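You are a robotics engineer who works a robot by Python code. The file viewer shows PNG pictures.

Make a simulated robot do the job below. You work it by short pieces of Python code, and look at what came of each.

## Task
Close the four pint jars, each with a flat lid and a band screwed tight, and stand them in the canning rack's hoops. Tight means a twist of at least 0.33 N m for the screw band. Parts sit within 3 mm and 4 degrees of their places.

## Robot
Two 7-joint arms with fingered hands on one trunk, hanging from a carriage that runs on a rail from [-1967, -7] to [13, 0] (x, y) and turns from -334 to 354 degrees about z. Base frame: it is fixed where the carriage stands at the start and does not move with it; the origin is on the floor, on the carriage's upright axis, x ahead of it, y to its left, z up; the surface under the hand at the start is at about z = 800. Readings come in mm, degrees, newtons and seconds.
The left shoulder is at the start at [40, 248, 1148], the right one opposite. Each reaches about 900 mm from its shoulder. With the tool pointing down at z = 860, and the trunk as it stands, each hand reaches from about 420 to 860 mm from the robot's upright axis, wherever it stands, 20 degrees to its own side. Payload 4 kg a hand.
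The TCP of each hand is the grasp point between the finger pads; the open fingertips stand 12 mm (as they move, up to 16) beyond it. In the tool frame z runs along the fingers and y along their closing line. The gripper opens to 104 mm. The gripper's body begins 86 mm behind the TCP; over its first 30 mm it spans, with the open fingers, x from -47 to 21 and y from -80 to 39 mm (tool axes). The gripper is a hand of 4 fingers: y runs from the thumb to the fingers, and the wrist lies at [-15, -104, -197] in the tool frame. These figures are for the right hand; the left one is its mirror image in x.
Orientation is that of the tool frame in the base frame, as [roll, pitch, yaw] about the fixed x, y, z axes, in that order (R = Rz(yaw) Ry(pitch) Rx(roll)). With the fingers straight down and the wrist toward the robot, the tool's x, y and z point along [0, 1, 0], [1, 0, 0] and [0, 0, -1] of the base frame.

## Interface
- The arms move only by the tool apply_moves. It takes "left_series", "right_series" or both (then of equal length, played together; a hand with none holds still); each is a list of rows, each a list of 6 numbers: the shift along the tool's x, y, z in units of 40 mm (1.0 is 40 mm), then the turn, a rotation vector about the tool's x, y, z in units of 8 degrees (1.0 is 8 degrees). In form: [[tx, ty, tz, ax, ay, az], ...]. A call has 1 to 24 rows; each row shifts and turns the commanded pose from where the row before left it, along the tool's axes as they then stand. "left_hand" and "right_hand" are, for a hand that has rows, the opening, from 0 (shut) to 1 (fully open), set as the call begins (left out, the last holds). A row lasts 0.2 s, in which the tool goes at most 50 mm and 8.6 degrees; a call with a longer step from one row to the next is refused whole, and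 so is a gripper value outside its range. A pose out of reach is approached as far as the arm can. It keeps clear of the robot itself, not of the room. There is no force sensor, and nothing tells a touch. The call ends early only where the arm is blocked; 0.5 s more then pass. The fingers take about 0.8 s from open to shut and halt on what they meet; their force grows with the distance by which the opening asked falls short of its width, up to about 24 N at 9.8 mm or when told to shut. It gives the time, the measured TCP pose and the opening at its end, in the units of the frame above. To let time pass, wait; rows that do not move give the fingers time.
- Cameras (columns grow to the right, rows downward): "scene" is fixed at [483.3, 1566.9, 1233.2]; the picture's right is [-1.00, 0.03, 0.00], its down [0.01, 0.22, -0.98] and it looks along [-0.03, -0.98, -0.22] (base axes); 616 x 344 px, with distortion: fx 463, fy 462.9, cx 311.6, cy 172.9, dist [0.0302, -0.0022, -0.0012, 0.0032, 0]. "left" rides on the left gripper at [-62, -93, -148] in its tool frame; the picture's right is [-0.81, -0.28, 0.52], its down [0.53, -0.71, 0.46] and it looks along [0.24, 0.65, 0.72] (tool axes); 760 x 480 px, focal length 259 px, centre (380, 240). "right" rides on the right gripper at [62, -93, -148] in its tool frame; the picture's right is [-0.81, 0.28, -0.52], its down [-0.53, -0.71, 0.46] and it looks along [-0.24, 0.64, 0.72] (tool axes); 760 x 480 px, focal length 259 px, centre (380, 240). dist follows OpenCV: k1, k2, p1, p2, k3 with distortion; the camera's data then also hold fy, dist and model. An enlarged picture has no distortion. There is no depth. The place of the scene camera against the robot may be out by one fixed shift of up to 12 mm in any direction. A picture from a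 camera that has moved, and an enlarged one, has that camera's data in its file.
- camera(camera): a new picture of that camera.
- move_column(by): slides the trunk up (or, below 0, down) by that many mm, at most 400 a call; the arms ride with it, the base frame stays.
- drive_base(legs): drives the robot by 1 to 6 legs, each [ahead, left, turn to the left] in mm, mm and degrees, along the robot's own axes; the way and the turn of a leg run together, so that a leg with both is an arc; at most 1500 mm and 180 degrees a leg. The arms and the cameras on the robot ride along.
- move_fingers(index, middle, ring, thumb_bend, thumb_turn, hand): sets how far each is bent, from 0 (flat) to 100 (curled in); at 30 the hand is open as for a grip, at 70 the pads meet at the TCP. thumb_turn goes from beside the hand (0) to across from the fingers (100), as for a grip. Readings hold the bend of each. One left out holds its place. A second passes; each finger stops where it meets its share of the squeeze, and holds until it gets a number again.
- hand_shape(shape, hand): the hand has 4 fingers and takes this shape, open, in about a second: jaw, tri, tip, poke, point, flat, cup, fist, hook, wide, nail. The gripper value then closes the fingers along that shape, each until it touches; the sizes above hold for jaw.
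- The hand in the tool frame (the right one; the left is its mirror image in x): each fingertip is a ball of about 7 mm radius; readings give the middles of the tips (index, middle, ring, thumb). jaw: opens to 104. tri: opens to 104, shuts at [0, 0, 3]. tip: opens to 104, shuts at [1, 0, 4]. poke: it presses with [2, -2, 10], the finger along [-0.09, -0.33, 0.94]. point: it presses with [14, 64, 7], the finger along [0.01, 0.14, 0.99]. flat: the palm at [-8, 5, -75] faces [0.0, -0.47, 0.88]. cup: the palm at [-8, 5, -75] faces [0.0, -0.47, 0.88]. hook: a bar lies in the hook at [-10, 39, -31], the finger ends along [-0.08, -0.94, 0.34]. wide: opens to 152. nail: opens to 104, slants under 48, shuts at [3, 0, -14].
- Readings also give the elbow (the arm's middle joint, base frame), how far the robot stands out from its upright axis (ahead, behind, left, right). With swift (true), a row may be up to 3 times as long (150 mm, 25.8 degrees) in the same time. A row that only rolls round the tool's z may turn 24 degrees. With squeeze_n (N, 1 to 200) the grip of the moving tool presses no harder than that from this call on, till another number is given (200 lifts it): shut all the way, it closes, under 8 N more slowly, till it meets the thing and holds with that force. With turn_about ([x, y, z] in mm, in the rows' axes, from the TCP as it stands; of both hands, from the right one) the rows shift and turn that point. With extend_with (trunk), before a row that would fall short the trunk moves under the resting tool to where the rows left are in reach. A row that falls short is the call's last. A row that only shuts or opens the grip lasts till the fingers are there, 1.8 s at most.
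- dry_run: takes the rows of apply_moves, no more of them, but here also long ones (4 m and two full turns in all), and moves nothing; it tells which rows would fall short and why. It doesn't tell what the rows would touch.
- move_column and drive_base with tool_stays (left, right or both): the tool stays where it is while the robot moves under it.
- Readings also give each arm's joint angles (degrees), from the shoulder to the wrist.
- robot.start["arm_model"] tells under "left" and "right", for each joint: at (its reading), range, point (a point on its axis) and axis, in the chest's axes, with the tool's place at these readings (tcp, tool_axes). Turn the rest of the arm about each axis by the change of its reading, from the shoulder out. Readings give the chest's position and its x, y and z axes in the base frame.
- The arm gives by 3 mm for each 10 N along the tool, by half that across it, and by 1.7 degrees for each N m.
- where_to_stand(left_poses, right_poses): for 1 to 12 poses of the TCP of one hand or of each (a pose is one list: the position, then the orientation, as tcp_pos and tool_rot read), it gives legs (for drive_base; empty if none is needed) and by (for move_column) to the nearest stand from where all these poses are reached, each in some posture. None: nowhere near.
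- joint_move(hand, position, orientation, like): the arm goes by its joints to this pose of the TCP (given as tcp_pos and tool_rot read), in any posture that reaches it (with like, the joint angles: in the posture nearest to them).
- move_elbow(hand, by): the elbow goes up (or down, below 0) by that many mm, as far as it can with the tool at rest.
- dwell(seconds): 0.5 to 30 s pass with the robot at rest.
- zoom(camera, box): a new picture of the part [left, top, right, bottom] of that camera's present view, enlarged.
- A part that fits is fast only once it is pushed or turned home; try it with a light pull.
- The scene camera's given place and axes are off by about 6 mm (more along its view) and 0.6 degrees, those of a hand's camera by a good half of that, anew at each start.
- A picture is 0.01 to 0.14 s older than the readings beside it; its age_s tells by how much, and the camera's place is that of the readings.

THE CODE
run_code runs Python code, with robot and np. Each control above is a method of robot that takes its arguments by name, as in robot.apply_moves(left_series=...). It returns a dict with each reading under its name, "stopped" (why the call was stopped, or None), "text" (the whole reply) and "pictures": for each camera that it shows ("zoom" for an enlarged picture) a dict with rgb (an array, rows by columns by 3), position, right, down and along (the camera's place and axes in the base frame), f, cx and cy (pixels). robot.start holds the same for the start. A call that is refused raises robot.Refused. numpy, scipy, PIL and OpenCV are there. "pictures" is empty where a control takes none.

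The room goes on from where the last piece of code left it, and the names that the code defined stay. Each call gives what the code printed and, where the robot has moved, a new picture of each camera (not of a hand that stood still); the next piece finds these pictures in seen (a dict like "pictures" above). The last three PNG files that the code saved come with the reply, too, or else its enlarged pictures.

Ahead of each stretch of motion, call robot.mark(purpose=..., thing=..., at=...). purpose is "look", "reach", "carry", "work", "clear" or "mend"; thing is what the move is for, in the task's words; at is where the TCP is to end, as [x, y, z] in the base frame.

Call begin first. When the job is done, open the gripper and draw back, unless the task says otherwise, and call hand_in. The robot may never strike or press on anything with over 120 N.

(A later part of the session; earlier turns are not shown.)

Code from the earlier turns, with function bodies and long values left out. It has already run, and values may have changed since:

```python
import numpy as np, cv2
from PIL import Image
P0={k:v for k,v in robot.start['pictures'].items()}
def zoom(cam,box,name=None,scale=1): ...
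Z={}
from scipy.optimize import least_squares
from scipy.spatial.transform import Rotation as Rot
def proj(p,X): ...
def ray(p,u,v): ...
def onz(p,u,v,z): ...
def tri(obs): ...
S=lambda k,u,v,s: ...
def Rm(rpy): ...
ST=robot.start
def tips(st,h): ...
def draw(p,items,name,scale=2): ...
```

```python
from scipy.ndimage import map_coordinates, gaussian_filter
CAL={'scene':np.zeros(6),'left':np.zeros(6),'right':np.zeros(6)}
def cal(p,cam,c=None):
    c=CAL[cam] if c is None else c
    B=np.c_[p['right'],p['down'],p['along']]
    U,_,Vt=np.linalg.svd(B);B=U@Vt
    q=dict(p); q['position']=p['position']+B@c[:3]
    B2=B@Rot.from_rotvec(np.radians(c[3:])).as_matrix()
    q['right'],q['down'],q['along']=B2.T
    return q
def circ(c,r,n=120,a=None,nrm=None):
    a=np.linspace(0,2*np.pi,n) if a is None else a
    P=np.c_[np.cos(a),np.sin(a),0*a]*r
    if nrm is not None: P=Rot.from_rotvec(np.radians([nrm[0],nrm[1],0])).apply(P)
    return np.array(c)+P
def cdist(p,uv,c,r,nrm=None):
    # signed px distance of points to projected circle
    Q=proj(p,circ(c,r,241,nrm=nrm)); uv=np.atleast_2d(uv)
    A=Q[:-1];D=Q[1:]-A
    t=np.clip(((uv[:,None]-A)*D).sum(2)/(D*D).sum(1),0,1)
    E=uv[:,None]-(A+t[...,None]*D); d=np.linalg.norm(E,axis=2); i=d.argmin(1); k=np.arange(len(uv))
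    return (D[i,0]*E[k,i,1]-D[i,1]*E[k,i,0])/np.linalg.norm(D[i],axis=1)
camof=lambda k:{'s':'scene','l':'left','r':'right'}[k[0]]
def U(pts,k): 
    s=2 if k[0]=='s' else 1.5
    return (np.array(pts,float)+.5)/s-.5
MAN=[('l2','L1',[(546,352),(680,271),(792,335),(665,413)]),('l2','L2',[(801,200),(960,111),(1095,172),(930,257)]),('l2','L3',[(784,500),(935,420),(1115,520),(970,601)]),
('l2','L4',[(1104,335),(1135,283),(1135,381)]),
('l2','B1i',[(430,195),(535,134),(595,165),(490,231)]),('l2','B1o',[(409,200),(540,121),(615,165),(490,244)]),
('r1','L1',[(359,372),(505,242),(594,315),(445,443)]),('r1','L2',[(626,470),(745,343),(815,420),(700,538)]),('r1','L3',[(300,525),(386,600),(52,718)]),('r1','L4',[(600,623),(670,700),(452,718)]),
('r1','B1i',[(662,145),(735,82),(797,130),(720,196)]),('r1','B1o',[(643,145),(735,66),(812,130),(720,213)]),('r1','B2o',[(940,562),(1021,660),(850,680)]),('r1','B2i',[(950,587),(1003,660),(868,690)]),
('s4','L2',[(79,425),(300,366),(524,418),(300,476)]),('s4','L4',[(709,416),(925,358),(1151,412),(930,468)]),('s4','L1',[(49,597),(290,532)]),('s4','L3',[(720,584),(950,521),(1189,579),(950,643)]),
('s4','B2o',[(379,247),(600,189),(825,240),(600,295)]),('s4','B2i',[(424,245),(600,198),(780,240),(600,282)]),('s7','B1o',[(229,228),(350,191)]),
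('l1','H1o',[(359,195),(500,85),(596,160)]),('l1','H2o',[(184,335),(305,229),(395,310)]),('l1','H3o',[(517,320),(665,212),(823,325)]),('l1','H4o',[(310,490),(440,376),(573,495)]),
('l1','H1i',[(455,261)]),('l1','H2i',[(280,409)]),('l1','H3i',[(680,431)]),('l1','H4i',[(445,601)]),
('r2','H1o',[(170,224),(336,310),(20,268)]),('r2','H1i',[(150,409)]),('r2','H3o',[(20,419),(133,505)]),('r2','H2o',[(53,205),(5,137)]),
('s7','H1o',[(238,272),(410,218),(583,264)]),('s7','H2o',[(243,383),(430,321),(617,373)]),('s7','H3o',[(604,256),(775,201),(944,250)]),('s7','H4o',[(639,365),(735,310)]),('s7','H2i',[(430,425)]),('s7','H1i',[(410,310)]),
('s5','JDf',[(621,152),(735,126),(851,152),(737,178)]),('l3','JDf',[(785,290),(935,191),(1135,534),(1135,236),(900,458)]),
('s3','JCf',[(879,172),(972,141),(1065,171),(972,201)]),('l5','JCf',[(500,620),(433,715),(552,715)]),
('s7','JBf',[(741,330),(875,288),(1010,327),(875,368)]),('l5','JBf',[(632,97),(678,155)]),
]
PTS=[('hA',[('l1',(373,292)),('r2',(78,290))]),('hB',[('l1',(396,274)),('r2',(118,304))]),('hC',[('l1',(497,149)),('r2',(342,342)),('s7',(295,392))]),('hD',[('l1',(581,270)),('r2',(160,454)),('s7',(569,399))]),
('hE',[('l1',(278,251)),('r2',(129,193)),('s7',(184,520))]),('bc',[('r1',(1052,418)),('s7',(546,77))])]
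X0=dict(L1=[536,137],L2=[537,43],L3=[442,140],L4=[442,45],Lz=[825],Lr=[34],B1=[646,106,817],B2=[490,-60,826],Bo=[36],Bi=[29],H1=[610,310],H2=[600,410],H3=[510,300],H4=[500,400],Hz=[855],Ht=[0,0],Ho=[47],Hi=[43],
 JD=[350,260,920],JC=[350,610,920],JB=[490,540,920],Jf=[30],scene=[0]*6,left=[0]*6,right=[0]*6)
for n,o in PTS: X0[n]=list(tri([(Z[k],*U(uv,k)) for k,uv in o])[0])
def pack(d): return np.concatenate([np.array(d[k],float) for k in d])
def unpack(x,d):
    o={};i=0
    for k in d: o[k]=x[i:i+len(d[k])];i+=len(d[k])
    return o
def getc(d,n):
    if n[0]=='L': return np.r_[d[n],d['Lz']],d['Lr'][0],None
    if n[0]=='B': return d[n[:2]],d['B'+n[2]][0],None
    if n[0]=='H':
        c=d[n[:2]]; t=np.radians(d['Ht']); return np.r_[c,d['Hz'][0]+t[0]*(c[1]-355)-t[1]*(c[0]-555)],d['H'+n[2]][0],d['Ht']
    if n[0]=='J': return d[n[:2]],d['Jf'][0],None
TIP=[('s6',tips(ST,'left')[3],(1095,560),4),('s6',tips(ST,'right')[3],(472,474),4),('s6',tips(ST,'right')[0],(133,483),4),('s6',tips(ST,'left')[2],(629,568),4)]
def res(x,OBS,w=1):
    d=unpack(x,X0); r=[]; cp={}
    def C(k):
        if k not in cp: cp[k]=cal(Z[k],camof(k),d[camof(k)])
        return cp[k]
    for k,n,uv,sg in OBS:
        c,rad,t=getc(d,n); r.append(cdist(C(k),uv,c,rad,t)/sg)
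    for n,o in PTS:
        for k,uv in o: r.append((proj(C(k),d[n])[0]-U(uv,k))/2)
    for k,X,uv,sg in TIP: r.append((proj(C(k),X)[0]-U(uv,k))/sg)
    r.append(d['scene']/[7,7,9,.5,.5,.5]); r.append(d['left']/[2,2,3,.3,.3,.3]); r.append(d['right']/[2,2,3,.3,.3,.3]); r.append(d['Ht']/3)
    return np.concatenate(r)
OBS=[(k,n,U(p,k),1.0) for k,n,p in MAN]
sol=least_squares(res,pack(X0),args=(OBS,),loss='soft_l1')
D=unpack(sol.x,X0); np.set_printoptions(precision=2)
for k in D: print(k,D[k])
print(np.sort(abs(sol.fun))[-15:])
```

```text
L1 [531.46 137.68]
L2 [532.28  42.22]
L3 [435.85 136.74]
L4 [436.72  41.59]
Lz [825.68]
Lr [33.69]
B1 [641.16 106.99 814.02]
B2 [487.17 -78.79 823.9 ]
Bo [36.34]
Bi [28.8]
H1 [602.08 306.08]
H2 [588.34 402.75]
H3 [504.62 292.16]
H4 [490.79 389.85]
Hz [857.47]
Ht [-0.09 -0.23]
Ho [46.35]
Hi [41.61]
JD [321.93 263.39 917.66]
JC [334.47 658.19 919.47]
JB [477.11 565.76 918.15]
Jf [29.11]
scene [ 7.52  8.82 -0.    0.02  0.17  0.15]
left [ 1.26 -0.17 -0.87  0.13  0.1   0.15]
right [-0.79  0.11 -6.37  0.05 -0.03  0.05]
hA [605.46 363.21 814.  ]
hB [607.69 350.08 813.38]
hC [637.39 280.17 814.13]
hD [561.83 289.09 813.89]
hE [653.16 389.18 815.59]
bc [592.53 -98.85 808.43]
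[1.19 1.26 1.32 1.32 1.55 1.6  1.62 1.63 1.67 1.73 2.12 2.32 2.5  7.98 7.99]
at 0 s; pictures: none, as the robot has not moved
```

```python
def edges(p,c,r,nrm=None,a=None,w=3,thr=4,sig=0.7,sign=0):
    a=np.linspace(0,2*np.pi,72,endpoint=False) if a is None else a
    Q=proj(p,circ(c,r,a=a,nrm=nrm)); Q2=proj(p,circ(c,r,a=a+1e-3,nrm=nrm)); Qo=proj(p,circ(c,r+.1,a=a,nrm=nrm))
    T=Q2-Q;T/=np.linalg.norm(T,axis=1)[:,None];N=np.c_[T[:,1],-T[:,0]]; N*=np.sign(((Qo-Q)*N).sum(1))[:,None]
    im=gaussian_filter(p['rgb'].astype(float),(sig,sig,0)); H,W=im.shape[:2]
    s=np.arange(-w-1,w+1.01,.25); out=[]
    for q,n,t in zip(Q,N,T):
        if not(3<q[0]<W-4 and 3<q[1]<H-4): continue
        pr=0
        for o in(-1,0,1):
            xy=q+o*t+s[:,None]*n
            pr=pr+np.stack([map_coordinates(im[...,ch],[xy[:,1],xy[:,0]],order=1,mode='nearest') for ch in range(3)],1)/3
        gr=np.gradient(pr,.25,axis=0)
        g=np.linalg.norm(gr,axis=1) if sign==0 else np.maximum(sign*gr.sum(1)/1.7,0)
        g=gaussian_filter(g,1.5)
        gw=g*np.exp(-(s/(w*1.2))**2/2); i=gw[4:-4].argmax()+4
        if g[i]<thr or i in(4,len(s)-5): continue
        out.append(q+s[i]*n)
    return np.array(out).reshape(-1,2)
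def arc(p,c,a0,a1,n=30):
    v=np.array(c)-p['position']; b=np.arctan2(v[1],v[0]); return b+np.radians(np.linspace(a0,a1,n))  # 0 = far side
OBS2=[]
for k,n,pts in MAN:
    p=cal(Z[k],camof(k),D[camof(k)]); c,r,t=getc(D,n)
    a=None
    if n[0]=='H': a=arc(p,c,-80,80) if n[2]=='o' else arc(p,c,110,250)
    elif n[0]=='L': a=arc(p,c,-100,100,40)
    elif n[0]=='B' and n[2]=='o': a=arc(p,c,-80,80)
    if (k,n) in[('s7','B1o'),('l5','JBf'),('s7','H4o'),('s4','L1'),('s7','H1i')]: OBS2.append((k,n,U(pts,k),1.)); continue
    e=edges(p,c,r,t,a,w=2)
    if len(e)>3: OBS2.append((k,n,e,1.0))
PTS=[q if q[0]!='hE' else ('hE',q[1][:2]) for q in PTS]
sol=least_squares(res,sol.x,args=(OBS2,),loss='cauchy')
D=unpack(sol.x,X0)
for k in D: print(k,D[k])
for c in CAL: CAL[c]=D[c].copy()
for k,f in [('l1','a.png'),('r1','b.png'),('s7','c.png')]:
    p=cal(Z[k],camof(k))
    its=[('line',circ(*getc(D,n)[:2],nrm=getc(D,n)[2])) for n in 'L1 L2 L3 L4 B1o B1i B2o B2i H1o H2o H3o H4o H1i H2i H3i H4i JBf JCf JDf'.split()]
    draw(p,its,f,1.5 if k[0]!='s' else 2)
```

```text
L1 [530.94 138.  ]
L2 [531.85  42.53]
L3 [435.42 136.96]
L4 [436.31  41.62]
Lz [825.87]
Lr [33.78]
B1 [640.85 107.35 813.5 ]
B2 [486.77 -78.18 824.13]
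Bo [36.33]
Bi [28.89]
H1 [601.55 306.28]
H2 [587.83 403.73]
H3 [504.14 292.44]
H4 [490.38 390.01]
Hz [857.43]
Ht [-0.   -0.08]
Ho [46.52]
Hi [41.73]
JD [321.61 264.1  918.15]
JC [333.89 657.76 919.61]
JB [476.82 565.8  918.28]
Jf [29.13]
scene [ 7.71  8.51 -0.24  0.01  0.18  0.09]
left [ 0.68 -0.11 -0.45  0.03  0.22  0.1 ]
right [-0.72  0.31 -5.9  -0.   -0.11  0.04]
hA [604.97 363.38 813.31]
hB [607.21 350.24 812.7 ]
hC [636.84 280.2  813.9 ]
hD [561.33 289.05 813.78]
hE [652.3  388.9  815.71]
bc [591.99 -98.55 808.39]
code6:15: RuntimeWarning: invalid value encountered in cast
  cv2.polylines(im,[np.round(uv*16).astype(np.int32)],False,col,1,cv2.LINE_AA,4)
at 0 s; pictures: a.png, b.png, c.png
```

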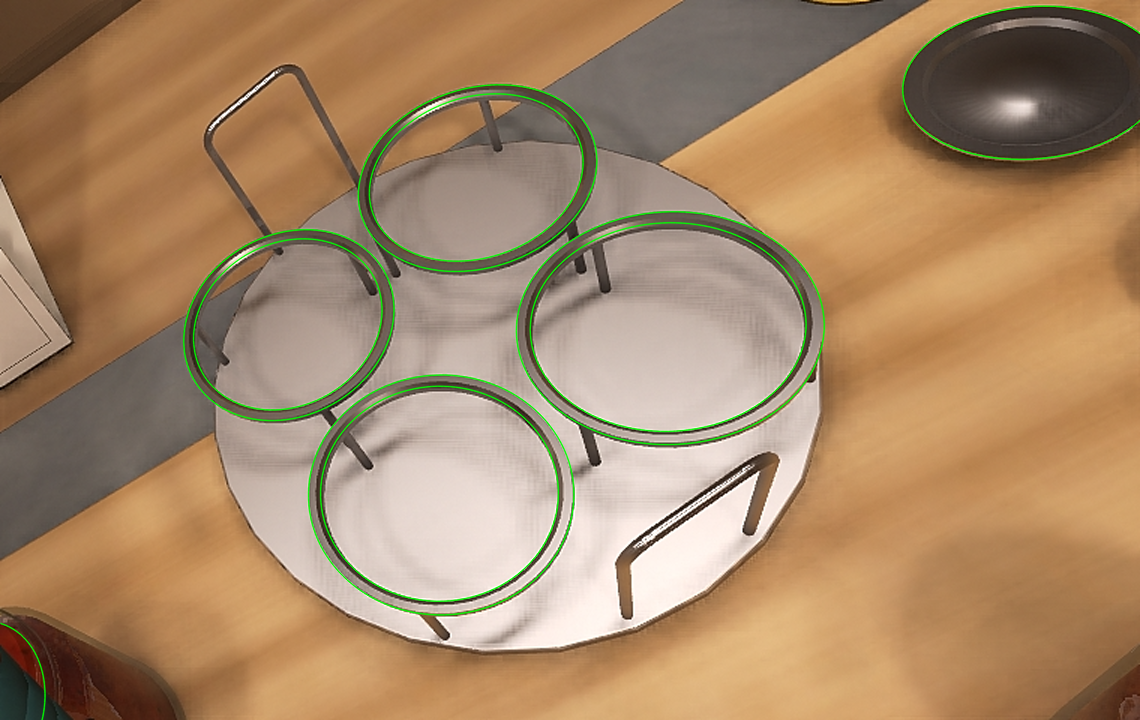

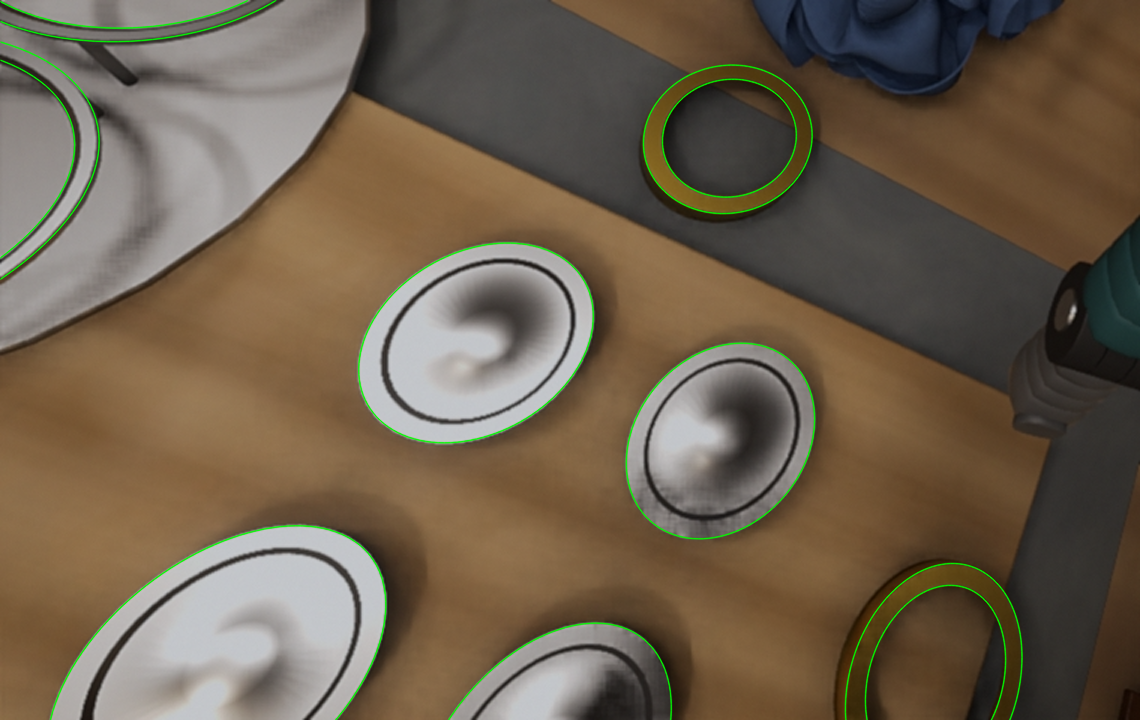

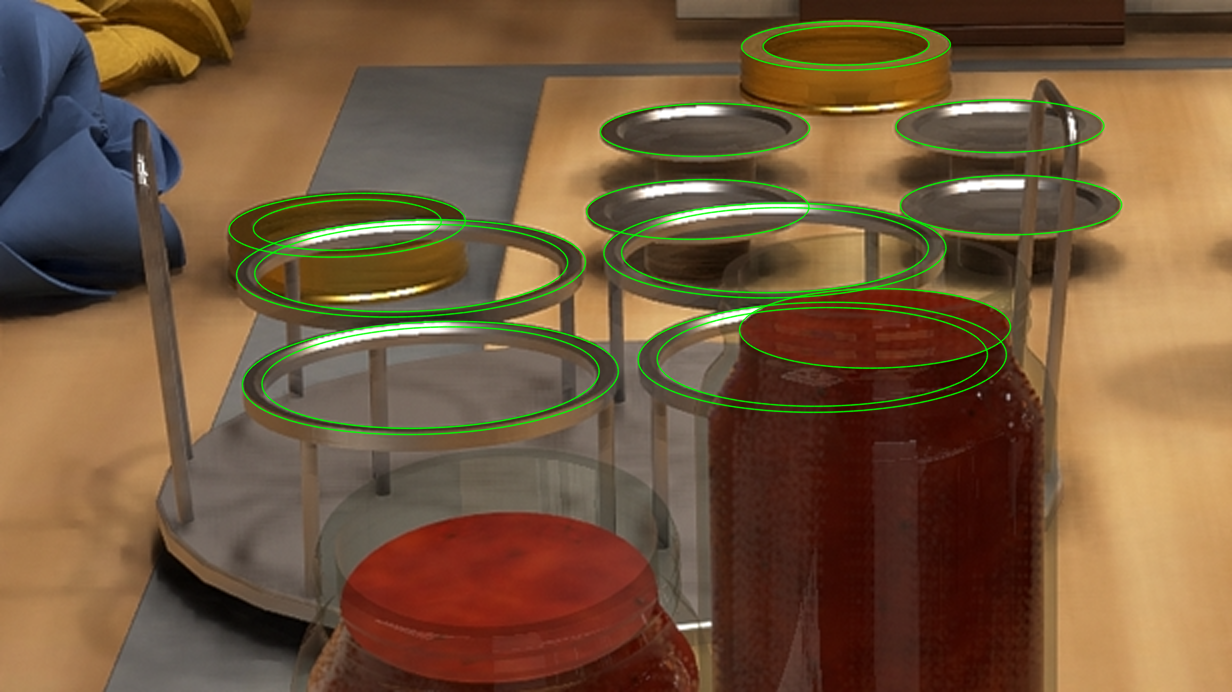

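```python
Z['s8']=zoom('scene',[205,215,315,298],'a.png',2)
Z['s9']=zoom('scene',[310,208,420,284],'b.png',2)
Z['s10']=zoom('scene',[315,166,380,224],'c.png',2)
```

```text
at 0 s; pictures: a.png, b.png, c.png
```

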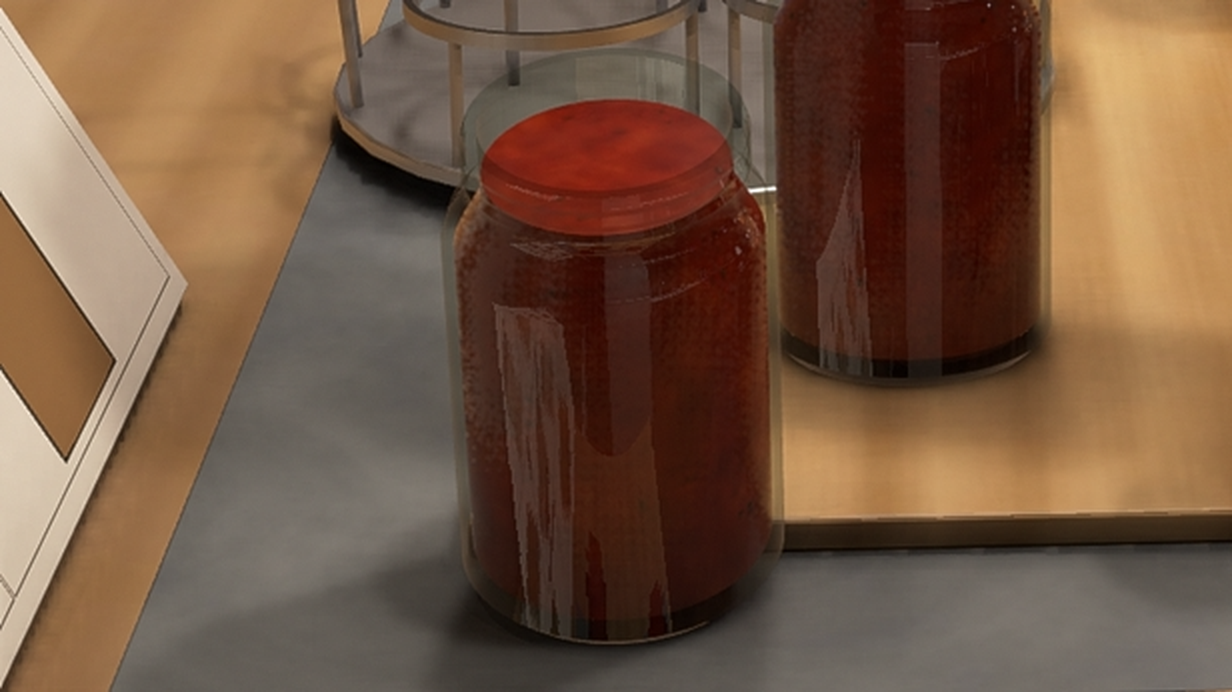

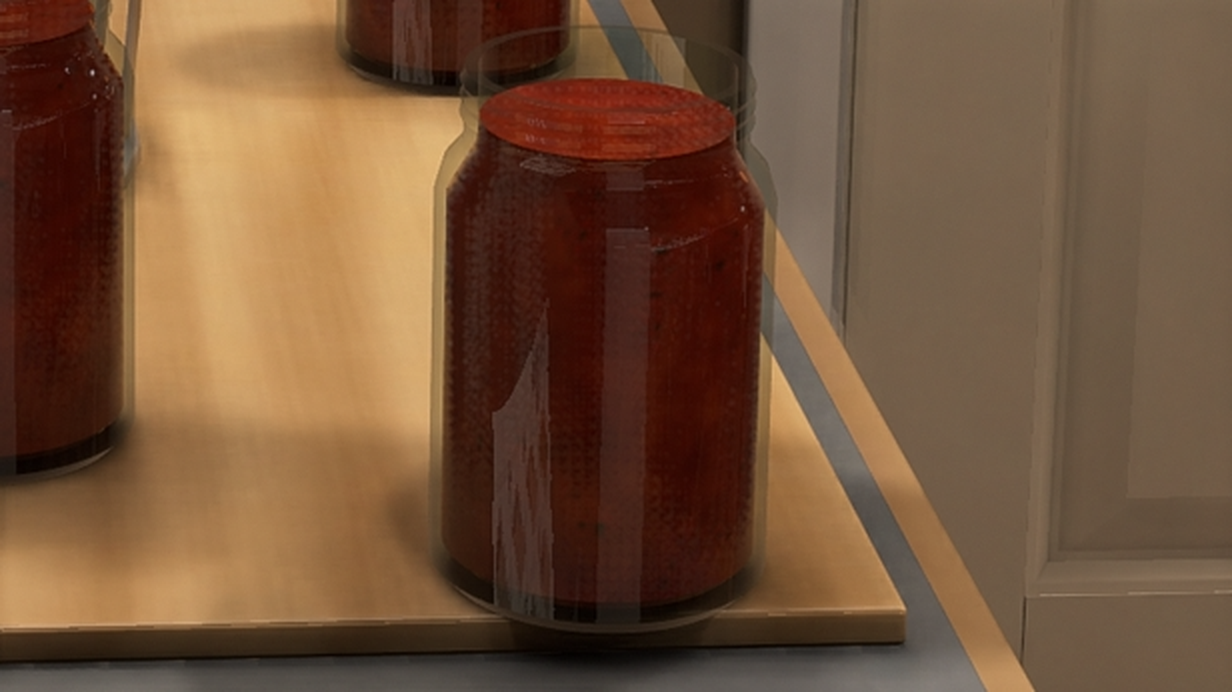

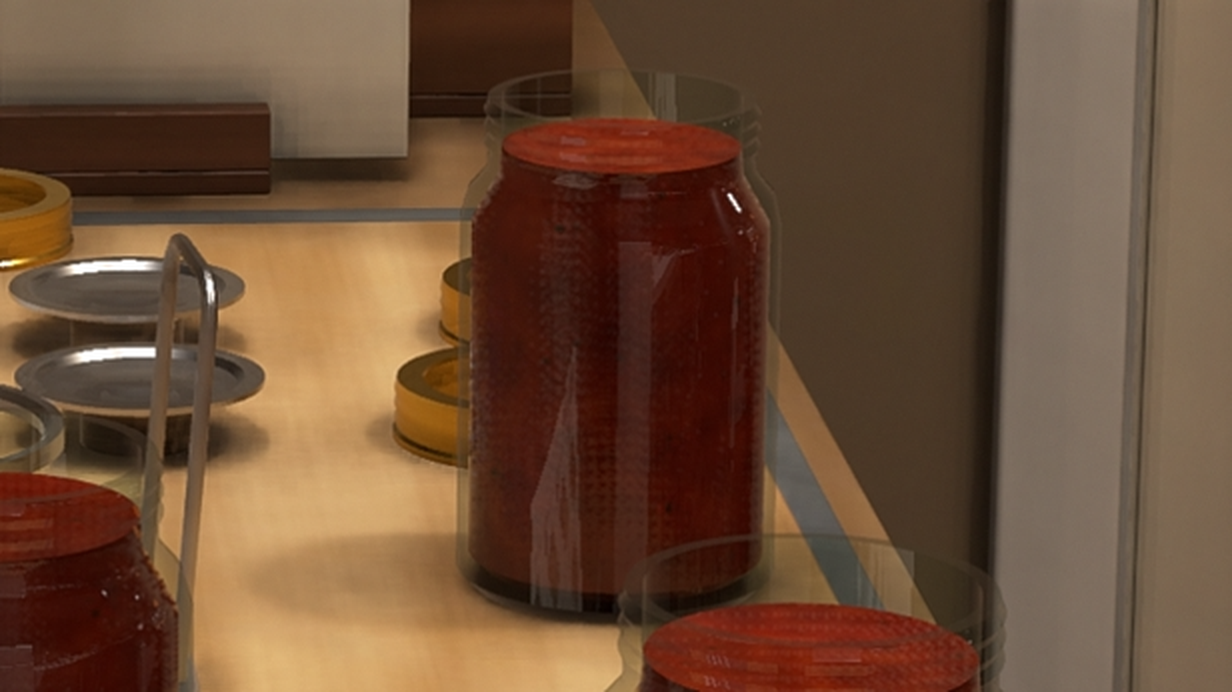

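```python
CP=lambda k:cal(Z[k],camof(k))
def fitc(obs,x0,free,r=None,tilt=(0,0)):
    # x=[cx,cy,cz,r,tx,ty]
    x0=np.array(x0,float); idx=list(free)
    def f(v):
        x=x0.copy();x[idx]=v
        return np.concatenate([cdist(p,uv,x[:3],x[3],x[4:6]) for p,uv in obs])
    s=least_squares(f,x0[idx],loss='soft_l1',f_scale=.7); x=x0.copy();x[idx]=s.x
    return x,float(np.sqrt(np.mean(s.fun**2)))
O=lambda k,pts:(CP(k),U(pts,k))
JD=D['JD'];JC=D['JC'];JB=D['JB']
print('rim D',fitc([O('s10',[(487,99),(620,68),(753,99)])],[*JD[:2],930,32,0,0],[0,2,3]))
print('rim C',fitc([O('s9',[(466,70),(610,26),(749,70)])],[*JC[:2],930,32,0,0],[0,2,3]))
print('body D',fitc([O('s10',[(460,260),(780,260)])],[*JD[:2],890,39,0,0],[0,3]))
print('body C',fitc([O('s9',[(433,220),(776,220)])],[*JC[:2],895,39,0,0],[0,3]))
print('bottom C',fitc([O('s9',[(600,633),(470,603),(725,606)])],[*JC[:2],808,36,0,0],[0,2,3]))
print('bottom D',fitc([O('s10',[(615,613),(490,594),(740,596)])],[*JD[:2],808,36,0,0],[0,2,3]))
print('B3',fitc([O('s10',[(395,380),(415,359),(455,348),(420,399),(450,407)])],[350,140,824,36.3,0,0],[0,1]))
print('B4',fitc([O('s10',[(441,279),(450,266),(462,261),(458,294)])],[330,20,824,36.3,0,0],[0,1]))
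xa,e=fitc([O('s8',[(481,168),(615,99),(733,160),(600,236),(515,121),(700,121),(520,217),(700,208)]),O('l5',[(290,195),(300,145),(330,114),(310,243)])],[545,740,915,29.13,-9,0],[0,1,2,4,5]);print('A fill',xa,e)
nA=Rot.from_rotvec(np.radians([xa[4],xa[5],0])).apply([0,0,1]);print(nA, xa[:3]-110*nA)
for u,v in [(905,608),(785,518)]:pass
print('board corner',onz(CP('s9'),*U((905,607),'s9'),808.4),onz(CP('s9'),*U((905,641),'s9'),798.2),onz(CP('s8'),*U((785,519),'s8'),808.4))
print('table edge',onz(CP('s9'),*U((1030,690),'s9'),798),onz(CP('s10'),*U((590,0),'s10'),798))
print('sign corner',onz(CP('s8'),*U((183,300),'s8'),798), onz(CP('s8'),*U((3,690),'s8'),798))
print('handle near',tri([(CP('l1'),*U((772,457),'l1')),(CP('s7'),*U((1043,85),'s7'))]),tri([(CP('l1'),*U((625,560),'l1')),(CP('s7'),*U((1072,118),'s7'))]))
print('handle far',tri([(CP('l1'),*U((292,69),'l1')),(CP('r2'),*U((210,104),'r2'))]),tri([(CP('l1'),*U((210,135),'l1')),(CP('r2'),*U((57,40),'r2'))]))
print('plate',fitc([O('l1',[(215,430),(520,653),(822,400),(540,140),(300,580),(740,565)])],[546,348,813,115,0,0],[0,1,3]))
```

```text
rim D (array([322.42, 264.1 , 930.22,  32.34,   0.  ,   0.  ]), 1.3592346024738435e-10)
rim C (array([333.95, 657.76, 931.26,  32.07,   0.  ,   0.  ]), 6.550444215371892e-14)
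body D (array([321.79, 264.1 , 890.  ,  39.12,   0.  ,   0.  ]), 2.8670517753000775e-11)
body C (array([333.65, 657.76, 895.  ,  39.18,   0.  ,   0.  ]), 9.144900232145734e-11)
bottom C (array([334.88, 657.76, 809.82,  35.7 ,   0.  ,   0.  ]), 2.325882548371668e-13)
bottom D (array([322.76, 264.1 , 811.84,  39.63,   0.  ,   0.  ]), 2.601510567971138e-10)
B3 (array([330.47, 137.49, 824.  ,  36.3 ,   0.  ,   0.  ]), 0.13879790494404456)
B4 (array([309.35,  31.99, 824.  ,  36.3 ,   0.  ,   0.  ]), 0.0868878018014267)
A fill [544.51 739.01 921.69  29.13 -10.89  -2.81] 9.068837673170368
[-0.05  0.19  0.98] [549.88 718.23 813.8 ]
board corner [265.72 679.53 808.4 ] [264.5  675.75 798.2 ] [507.73 682.71 808.4 ]
table edge [241.8  701.28 798.  ] [ 245.78 -488.86  798.  ]
sign corner [686.85 508.31 798.  ] [685.73 743.79 798.  ]
handle near (array([431.38, 307.62, 906.33]), [0.1, 0.1]) (array([424.62, 356.1 , 909.41]), [1.1, 1.1])
handle far (array([667.37, 341.65, 903.41]), [0.3, 0.3]) (array([658.44, 385.98, 906.07]), [0.4, 0.4])
plate (array([545.29, 348.14, 813.  , 117.67,   0.  ,   0.  ]), 0.7342862133416662)
at 0 s; pictures: none, as the robot has not moved
```

```python
AM=robot.start['arm_model']
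def rodr(a,t):
    K=np.array([[0,-a[2],a[1]],[a[2],0,-a[0]],[-a[1],a[0],0]]); return np.eye(3)+np.sin(t)*K+(1-np.cos(t))*K@K
ARM={}
for h in('left','right'):
    m=AM[h]; ax=np.array(m['axis']); ax/=np.linalg.norm(ax,axis=1)[:,None]
    R0=np.array(m['tool_axes']).T; u,_,vt=np.linalg.svd(R0)
    ARM[h]=dict(ax=ax,pt=np.array(m['point']),q0=np.array(m['at']),lim=np.array(m['range']),p=np.array(m['tcp']),R=u@vt)
def fk(h,q,full=False):
    A=ARM[h];R=np.eye(3);t=np.zeros(3);axs=[];pts=[]
    for i in range(7):
        a=R@A['ax'][i];p=R@A['pt'][i]+t;axs.append(a);pts.append(p)
        Ri=rodr(a,np.radians(q[i]-A['q0'][i]));R=Ri@R;t=Ri@(t-p)+p
    P=R@A['p']+t;RR=R@A['R']
    if full: return P,RR,np.array(axs),np.array(pts)
    return P,RR
def logR(R): return Rot.from_matrix(R).as_rotvec()
def ik(h,P,R,q,it=40,null=0.0):
    A=ARM[h];q=np.array(q,float);lo,hi=A['lim'].T;mid=(lo+hi)/2;hr=(hi-lo)/2
    for k in range(it):
        p,r,ax,pt=fk(h,q,True)
        e=np.r_[(P-p)/300,logR(R@r.T)]
        J=np.r_[np.cross(ax,p-pt).T/300,ax.T]
        u=(q-mid)/hr
        if np.abs(e).max()<3e-4 and (null==0 or k>5): break
        w=np.ones(7)
        for _ in range(3):
            Jw=J*w; Jp=w[:,None]*Jw.T@np.linalg.inv(Jw@Jw.T+1e-4*np.eye(6))
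            dq=Jp@e
            if null and k<it-6: dq=dq-(np.eye(7)-Jp@J)@(null*u**5*w)
            s=np.abs(dq).max(); dq*=min(1,.3/max(s,1e-9)); qn=q+np.degrees(dq)
            bad=((qn<lo+2)&(dq<0))|((qn>hi-2)&(dq>0))
            if not(bad&(w>0)).any():break
            w[bad]=0
        q=np.clip(qn,lo+2,hi-2)
    p,r=fk(h,q); return q,np.linalg.norm(P-p)+np.degrees(np.linalg.norm(logR(R@r.T)))*3
def Rz(a): return Rot.from_euler('z',a,degrees=True).as_matrix()
def down(yaw): return Rm([180,0,yaw])
def tochest(st,P,R):
    bx,hd,cz=st; C=Rz(hd); return C.T@(np.array(P,float)-[bx,0,cz]),C.T@R
def margin(h,q): L=ARM[h]['lim']; return np.minimum(q-L[:,0],L[:,1]-q)
def follow(h,st,poses,q,null=.15):
    out=[]
    for P,R in poses:
        q,e=ik(h,*tochest(st,P,R),q,it=14,null=null); out.append((q.copy(),e))
    return out
def interp(P0,R0,P1,R1,n):
    w=logR(R1@R0.T); return [(np.array(P0)+(np.array(P1)-P0)*s,Rot.from_rotvec(w*s).as_matrix()@R0) for s in np.arange(1,n+1)/n]
def rollrange(st,W,q0,y0):
    h='right'; p,r=fk(h,q0); C=Rz(st[1]); 
    o=follow(h,st,interp(C@p+[st[0],0,st[2]],C@r,W,down(y0),10),q0); q=o[-1][0]
    if o[-1][1]>2: return None
    rr=[]
    for sg in(1,-1):
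        qq=q;y=y0
        while abs(y-y0)<400:
            (qn,e),=follow(h,st,[(W,down(y+sg*10))],qq)
            if e>2 or abs(qn-qq).max()>40:break
            qq=qn;y+=sg*10
        rr.append((y,np.round(qq).astype(int).tolist()))
    return rr
import time;t=time.time()
for st in [(0,0,1147),(0,30,1147),(0,30,1300),(0,30,1400),(-100,25,1300),(-100,25,1400),(0,15,1400),(0,45,1400)]:
    print(st,rollrange(st,np.array([322,264,928.]),ARM['right']['q0'],120+st[1]))
print(time.time()-t)
```

```text
(0, 0, 1147) [(180, [97, -5, -98, 94, -91, 44, -168]), (100, [87, -21, -92, 92, -129, 97, -79])]
(0, 30, 1147) [(190, [101, 28, -104, 116, -99, 43, -156]), (-250, [114, 5, -111, 115, 72, -81, 122])]
(0, 30, 1300) [(200, [99, 17, -127, 106, -102, 18, -164]), (-180, [11, 2, -38, 111, -160, 83, 163])]
(0, 30, 1400) [(200, [89, 10, -134, 94, -120, 10, -151]), (-180, [7, 4, -39, 100, -160, 67, 159])]
(-100, 25, 1300) [(175, [90, 20, -117, 96, -114, 29, -148]), (-5, [78, -21, -108, 35, -87, 110, -3])]
(-100, 25, 1400) [(175, [80, 15, -122, 85, -124, 21, -143]), (25, [64, -21, -105, 35, -117, 101, -26])]
(0, 15, 1400) [(185, [82, -2, -127, 86, -121, 19, -147]), (65, [60, -21, -109, 65, -139, 99, -43])]
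(0, 45, 1400) None
2.1318273544311523
at 0 s; pictures: none, as the robot has not moved
```

```python
def side(b,phi=15):
    z=np.array([np.cos(np.radians(b))*np.cos(np.radians(phi)),np.sin(np.radians(b))*np.cos(np.radians(phi)),-np.sin(np.radians(phi))])
    y=np.array([-np.sin(np.radians(b)),np.cos(np.radians(b)),0]); return np.c_[np.cross(y,z),y,z]
def reachpose(h,st,P,R,q0=None):
    q0=ARM[h]['q0'] if q0 is None else q0
    p,r=fk(h,q0);C=Rz(st[1])
    o=follow(h,st,interp(C@p+[st[0],0,st[2]],C@r,P,R,12)+[(np.array(P,float),R)],q0)
    return o[-1]
for st in [(0,25,1200),(0,30,1180),(0,30,1220),(0,35,1180),(0,30,1260)]:
    print(st)
    for n,P,R in [('JD',[322,264,870],side(-60)),('JD',[322,264,870],side(-40)),('JC',[334,658,870],side(-10)),('JB',[477,566,870],side(-10)),('JA',[548,728,865],side(5))]:
        q,e=reachpose('left',st,P,R); print('  L',n,q.round(),round(e,1), (Rz(st[1])@fk('left',q,True)[3][3]+[st[0],0,st[2]]).round())
    for n,P,R in [('H2',[588,404,990],down(145)),('B1',[641,107,808],down(135)),('B4',[309,32,818],down(135)),('B2',[487,-78,818],down(120))]:
        q,e=reachpose('right',st,P,R); print('  R',n,q.round(),round(e,1))
    print('  ',rollrange(st,np.array([322,264,928.]),ARM['right']['q0'],120+st[1]))
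print(robot.where_to_stand(left_poses=[[322,264,870,*Rot.from_matrix(side(-60)).as_euler('xyz',degrees=True)],[548,728,865,*Rot.from_matrix(side(5)).as_euler('xyz',degrees=True)]],right_poses=[[588,404,990,180,0,145],[322,264,928,180,0,170],[322,264,928,180,0,0],[322,264,928,180,0,-90]])['text'])
```

```text
(0, 25, 1200)
  L JD [-25.  24.  -5. 122.  83. -34.  15.] 0.0 [-212.  316.  917.]
  L JD [-34.  20. -11. 129.  35. -15.  55.] 0.0 [-245.  277.  928.]
  L JC [ -7.  18.  22.  97.  59. -24.  41.] 0.0 [-126.  341.  895.]
  L JB [  5.  12.   3.  92.  10. -20.  82.] 0.0 [-42. 329. 887.]
  L JA [ 36.   8.  14.  50. -15.  -8.  95.] 0.0 [100. 379. 957.]
  R H2 [  91.   -6.  -95.   42.  -98.   52. -158.] 0.0
  R B1 [  80.   42. -106.   88. -125.   37. -134.] 0.0
  R B4 [  91.   38. -131.  140. -158.   70.  -76.] 37.4
  R B2 [  60.   80.  -96.  133. -157.   52. -107.] 0.0
   [(195, [99, 20, -111, 109, -95, 34, -168]), (-255, [99, 0, -108, 109, 61, -89, 123])]
(0, 30, 1180)
  L JD [-17.  32. -14. 122.  80. -30.  24.] 0.0 [-217.  350.  903.]
  L JD [-27.  24. -17. 130.  27. -19.  67.] 0.0 [-246.  287.  899.]
  L JC [ -3.  23.  12.  97.  51. -23.  53.] 0.0 [-143.  360.  884.]
  L JB [ 11.  14.  -6.  90.   5. -22.  91.] 0.0 [-50. 347. 876.]
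  L JA [-60. 145.  21.  74.  65. -13. 158.] 219.2 [  38.  513. 1292.]
  R H2 [  94.    4.  -97.   53. -100.   54. -151.] 0.0
  R B1 [  79.   51. -103.   95. -127.   40. -132.] 0.0
  R B4 [ 107.   24. -143.  140. -151.   66.  -58.] 68.5
  R B2 [  61.   89.  -95.  138. -156.   52. -105.] 0.0
   [(190, [100, 27, -109, 116, -104, 39, -154]), (-170, [135, 2, -142, 116, -22, 1, 153])]
(0, 30, 1220)
  L JD [-18.  28. -14. 116.  86. -31.  12.] 0.0 [-214.  329.  934.]
  L JD [-27.  23. -17. 123.  36. -13.  55.] 0.0 [-244.  280.  937.]
  L JC [ -3.  24.   9.  91.  61. -17.  43.] 0.0 [-144.  361.  924.]
  L JB [ 10.  12.  -5.  84.   7. -16.  86.] 0.0 [-45. 333. 913.]
  L JA [-63. 145.  24.  75.  54. -18. 167.] 232.2 [  41.  516. 1319.]
  R H2 [  91.    4.  -99.   52. -102.   51. -150.] 0.0
  R B1 [  75.   49. -104.   91. -131.   37. -130.] 0.0
  R B4 [  97.   32. -139.  141. -156.   72.  -64.] 44.3
  R B2 [  -6.   81.  -32.  134. -162.   52. -109.] 0.0
   [(190, [99, 25, -114, 114, -110, 34, -150]), (-160, [123, 7, -139, 111, -41, 5, 155])]
(0, 35, 1180)
  L JD [ -8.  35. -24. 119.  81. -27.  26.] 0.0 [-218.  367.  907.]
  L JD [-20.  27. -24. 127.  24. -19.  72.] 0.0 [-246.  295.  892.]
  L JC [  3.  27.   1.  93.  48. -19.  60.] 0.0 [-157.  377.  895.]
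  L JB [-61. 138.  36.  95.  38. -21. 163.] 183.6 [ -35.  527. 1280.]
  L JA [-62. 144.  30.  77.  54. -17. 161.] 234.5 [  -4.  516. 1284.]
  R H2 [  95.   14.  -98.   62. -102.   54. -145.] 0.0
  R B1 [  77.   60. -100.  100. -130.   41. -130.] 0.0
  R B4 [ 104.   24. -143.  137. -148.   68.  -56.] 99.3
  R B2 [  63.   97. -101.  141. -160.   50. -101.] 0.0
   [(195, [99, 34, -108, 119, -102, 39, -160]), (-155, [125, 19, -135, 115, -54, 14, 162])]
(0, 30, 1260)
  L JD [-18.  23. -14. 109.  92. -33.   1.] 0.0 [-206.  307.  964.]
  L JD [-26.  23. -20. 116.  51.  -7.  40.] 0.0 [-239.  286.  975.]
  L JC [ -2.  27.   4.  84.  80. -10.  26.] 0.0 [-146.  372.  970.]
  L JB [ 11.  10.  -4.  77.  11. -10.  80.] 0.0 [-39. 327. 952.]
  L JA [ 52.   5.  28.  14. -17.  13.  77.] 9.4 [ 124.  405. 1082.]
  R H2 [  88.    3. -100.   51. -103.   47. -149.] 0.0
  R B1 [  71.   46. -104.   86. -135.   33. -128.] 0.0
  R B4 [  85.   39. -133.  137. -162.   73.  -73.] 46.5
  R B2 [ -29.   48.   -4.  128. -162.   57. -144.] 15.8
   [(200, [99, 22, -121, 109, -98, 25, -169]), (-150, [85, 26, -105, 105, -90, 38, 166])]
legs: [[0.0, 0.0, 30.0]]
by: 0.0
at 0 s; pictures: scene
```

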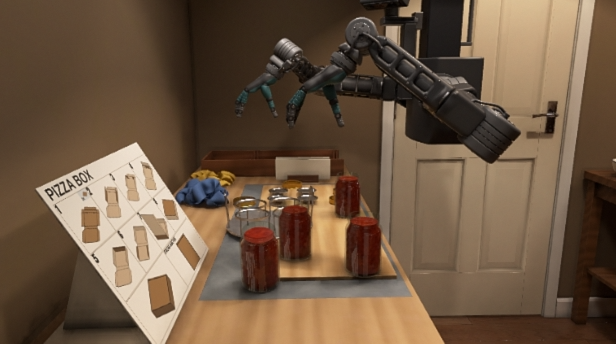

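```python
QR=np.array([80,30,-110,100,-125,40,-130.]); QL=np.array([-15,30,0,110,70,-30,30.])
def best(h,st,P,R,q0):
    q,e=ik(h,*tochest(st,P,R),q0,it=50,null=.15); return q,e
for st in [(0,25,1220),(0,25,1260),(0,27,1240),(-40,25,1200)]:
    print(st)
    for n,P in [('B4',[309,32,818]),('B3',[330,137,818]),('L4',[436,42,828]),('B2',[487,-78,818]),('H2',[588,404,990]),('H1',[602,306,990])]:
        s=''
        for y in(45,90,112,135,160,180,200):
            q,e=best('right',st,P,down(y),QR); s+=f' {y}:{"--" if e>1 else int(margin("right",q).min())}'+('' if e>1 else f'(j{margin("right",q).argmin()+1})')
        print('  ',n,s)
    s=''
    for b in(-20,-10,0,10,20):
        q,e=best('left',st,[548,728,868],side(b),QL); s+=f' {b}:{"--" if e>1 else q.round()}'
    print('   JA',s)
```

```text
(0, 25, 1220)
   B4  45:11(j6) 90:7(j4) 112:3(j4) 135:-- 160:2(j5) 180:7(j4) 200:2(j3)
   B3  45:10(j6) 90:17(j6) 112:9(j5) 135:5(j5) 160:8(j5) 180:20(j4) 200:10(j3)
   L4  45:10(j6) 90:10(j5) 112:4(j5) 135:6(j5) 160:18(j4) 180:4(j3) 200:--
   B2  45:10(j6) 90:5(j5) 112:2(j5) 135:11(j5) 160:2(j7) 180:-- 200:--
   H2  45:-- 90:-- 112:8(j2) 135:15(j2) 160:-- 180:-- 200:--
   H1  45:-- 90:24(j2) 112:32(j2) 135:37(j2) 160:-- 180:-- 200:--
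   JA  -20:-- -10:[ 41.  18.   4.  35.  98. -14. -10.] 0:[37. 12.  9. 43. 36. -4. 48.] 10:[41. -3. 37. 46. -2. -2. 56.] 20:[ 53. -13.  69.  43. -29.   8.  54.]
(0, 25, 1260)
   B4  45:10(j6) 90:9(j5) 112:-- 135:-- 160:2(j5) 180:9(j5) 200:5(j3)
   B3  45:10(j6) 90:18(j6) 112:7(j5) 135:3(j5) 160:2(j5) 180:17(j5) 200:11(j3)
   L4  45:11(j6) 90:5(j5) 112:3(j5) 135:-- 160:16(j5) 180:8(j3) 200:--
   B2  45:14(j6) 90:2(j5) 112:-- 135:3(j5) 160:6(j7) 180:-- 200:--
   H2  45:-- 90:-- 112:7(j2) 135:14(j2) 160:-- 180:-- 200:--
   H1  45:-- 90:24(j2) 112:31(j2) 135:36(j2) 160:-- 180:-- 200:--
   JA  -20:-- -10:-- 0:[ 43.  21. -26.  28.  61.  10.  56.] 10:[43.  3. 30. 32. 14.  7. 49.] 20:[ 52.  -5.  66.  28. -14.  16.  44.]
(0, 27, 1240)
   B4  45:10(j6) 90:9(j4) 112:3(j3) 135:-- 160:2(j5) 180:8(j4) 200:3(j3)
   B3  45:10(j6) 90:17(j6) 112:6(j5) 135:2(j5) 160:4(j5) 180:18(j5) 200:5(j7)
   L4  45:10(j6) 90:7(j5) 112:3(j5) 135:2(j5) 160:18(j5) 180:5(j3) 200:--
   B2  45:12(j6) 90:2(j5) 112:-- 135:5(j5) 160:2(j7) 180:-- 200:--
   H2  45:-- 90:-- 112:12(j2) 135:19(j2) 160:-- 180:-- 200:--
   H1  45:-- 90:28(j2) 112:35(j2) 135:40(j2) 160:-- 180:-- 200:--
   JA  -20:-- -10:[ 55.  13.  37.  11.  96. -23. -47.] 0:[ 43.  17. -13.  31.  54.   5.  50.] 10:[44. -1. 35. 35.  5.  4. 52.] 20:[ 54.  -9.  70.  31. -21.  14.  45.]
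(-40, 25, 1200)
   B4  45:11(j6) 90:7(j4) 112:3(j5) 135:-- 160:5(j4) 180:9(j4) 200:--
   B3  45:10(j6) 90:17(j6) 112:9(j5) 135:7(j5) 160:15(j5) 180:23(j4) 200:--
   L4  45:10(j6) 90:14(j5) 112:10(j5) 135:14(j5) 160:23(j4) 180:-- 200:--
   B2  45:13(j6) 90:9(j5) 112:9(j5) 135:20(j4) 160:-- 180:-- 200:--
   H2  45:-- 90:-- 112:-- 135:6(j2) 160:-- 180:-- 200:--
   H1  45:-- 90:22(j2) 112:30(j2) 135:28(j7) 160:-- 180:-- 200:--
   JA  -20:-- -10:[ 58.  13.  32.  10.  95. -19. -41.] 0:[47. 12.  5. 30. 33. -0. 53.] 10:[ 52.  -3.  48.  33. -15.   3.  57.] 20:[ 64.  -8.  90.  28. -40.  17.  43.]
at 0 s; pictures: none, as the robot has not moved
```

```python
from scipy.interpolate import PchipInterpolator
LAST={}
def show(r,keys=('tcp_pos','tool_rot','grip_width','joint angles')):
    LAST.update({k:v for k,v in r.items() if k not in('pictures','text')})
    print('t',r.get('t'),'stopped',r['stopped'],'chest',r.get('chest position'),r.get('robot x, y, heading'))
    for h in('left','right'):
        print(' ',h,*[r.get(h+'_'+k) for k in keys])
def meas(h): return np.array(LAST[h+'_tcp_pos'],float),Rm(LAST[h+'_tool_rot'])
robot.mark(purpose='reach',thing='first jar and flat lid',at=[532,275,1150])
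r=robot.drive_base(legs=[[0,0,25]]);show(r)
r=robot.move_column(by=70);show(r)
r=robot.hand_shape(shape='tri',hand='right');show(r);print(r['text'])
```

```text
t 1.8 stopped None chest [0.6, -1.0, 1147.0] [-4.5, -2.3, 24.5]
  left [194.4, 587.6, 1099.4] [179.9, 0.0, 114.9] 103.7 [-8.6, 75.8, 43.0, 121.6, 79.8, -92.3, 21.5]
  right [533.6, 271.0, 1080.5] [179.9, 0.0, 114.8] 103.5 [93.7, 14.7, -74.8, 85.9, -122.4, 92.7, -114.0]
t 3.2 stopped None chest [-0.6, -1.0, 1219.6] [-4.5, -2.4, 24.5]
  left [193.7, 588.7, 1168.9] [-180.0, -0.1, 114.9] 103.7 [-8.6, 75.5, 42.9, 121.8, 79.4, -92.3, 21.4]
  right [532.2, 273.7, 1150.2] [179.9, 0.0, 114.8] 103.5 [93.3, 14.8, -74.7, 86.1, -122.7, 92.7, -114.0]
t 4.1 stopped None chest [-0.5, -0.8, 1219.6] [-4.5, -2.4, 24.5]
  left [193.2, 588.7, 1169.7] [-180.0, 0.0, 114.9] 103.7 [-8.5, 75.5, 42.9, 121.7, 79.5, -92.3, 21.4]
  right [531.1, 272.0, 1149.8] [179.9, 0.0, 114.8] 101.6 [93.4, 14.8, -74.6, 86.0, -122.7, 92.7, -114.0]
t: 4.1
left_tcp_pos: [193.2, 588.7, 1169.7]
left_tool_rot: [-180.0, 0.0, 114.9]
left_grip_width: 103.7
left_shape: jaw
left_bend: [30.0, 30.0, 30.0, 30.0, 97.0]
left_fingertips: [[-6.5, 58.5, 3.1], [10.6, 57.9, 3.8], [27.8, 59.3, -0.2], [0.7, -59.1, 2.0]]
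left_joint angles: [-8.5, 75.5, 42.9, 121.7, 79.5, -92.3, 21.4]
left_elbow: [-190.3, 540.1, 1156.1]
right_tcp_pos: [531.1, 272.0, 1149.8]
right_tool_rot: [179.9, 0.0, 114.8]
right_grip_width: 101.6
right_shape: tri
right_bend: [31.0, 30.0, 93.0, 30.0, 97.0]
right_fingertips: [[8.5, 58.2, 3.1], [-9.3, 59.2, 2.9], [-25.5, -7.9, -51.7], [1.0, -58.9, 2.4]]
right_joint angles: [93.4, 14.8, -74.6, 86.0, -122.7, 92.7, -114.0]
right_elbow: [454.4, -123.6, 1250.2]
trunk travel left (down, up): [-420.0, 343.0]
robot x, y, heading: [-4.5, -2.4, 24.5]
stands out: [674.0, 94.0, 639.0, 375.0]
chest position: [-0.5, -0.8, 1219.6]
chest axes: [[0.9075, 0.4201, 0.0], [-0.4201, 0.9075, 0.0], [0.0, 0.0, 1.0]]
at 4 s; pictures: scene, right, left
```

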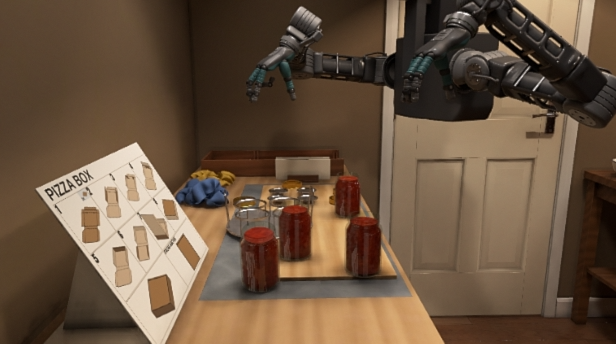

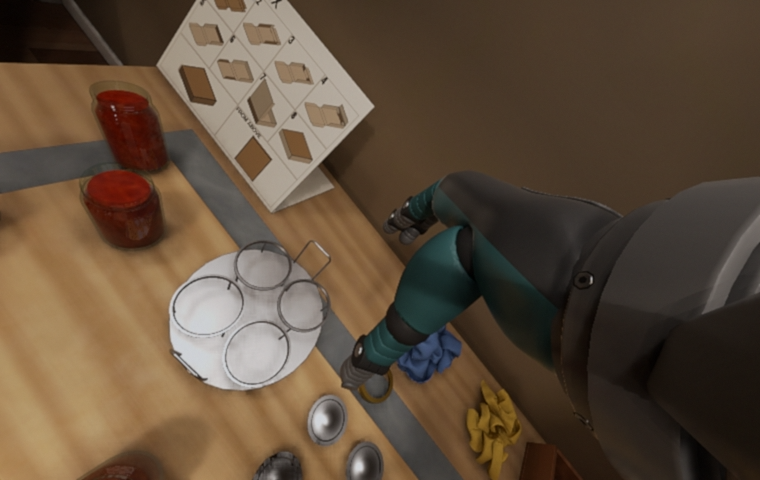

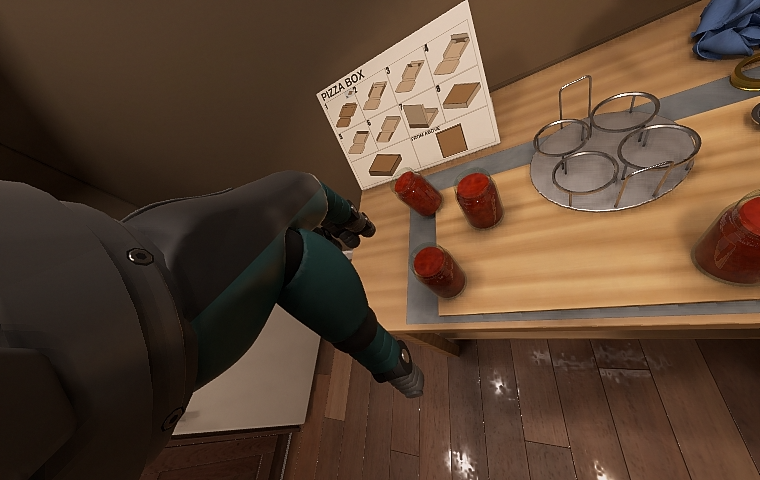

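```python
Z['r5']=zoom('right',[150,225,390,400]);Z['r6']=zoom('right',[40,70,220,255]);Z['l6']=zoom('left',[380,155,540,305]);Z['l7']=zoom('left',[520,60,760,225]);Z['r7']=zoom('right',[230,360,420,480]);Z['l8']=zoom('left',[640,170,760,300])
print(Z['r5']['position'],seen['right']['position'])
ALL='L1 L2 L3 L4 B1o B1i B2o B2i H1o H2o H3o H4o H1i H2i H3i H4i JBf JCf JDf'.split()
def ov(k,f,names=ALL,extra=[]):
    p=CP(k); its=[]
    for n in names:
        c,r,t=getc(D,n)
        if (c-p['position'])@p['along']>r+10: its.append(('line',circ(c,r,nrm=t)))
    draw(p,its+extra,f,1.5 if k[0]!='s' else 2)
ov('r5','a.png');ov('r6','b.png');ov('l6','c.png')
```

```text
[ 422.7  290.4 1295.4] [ 422.7  290.4 1295.4]
at 4 s; pictures: a.png, b.png, c.png
```

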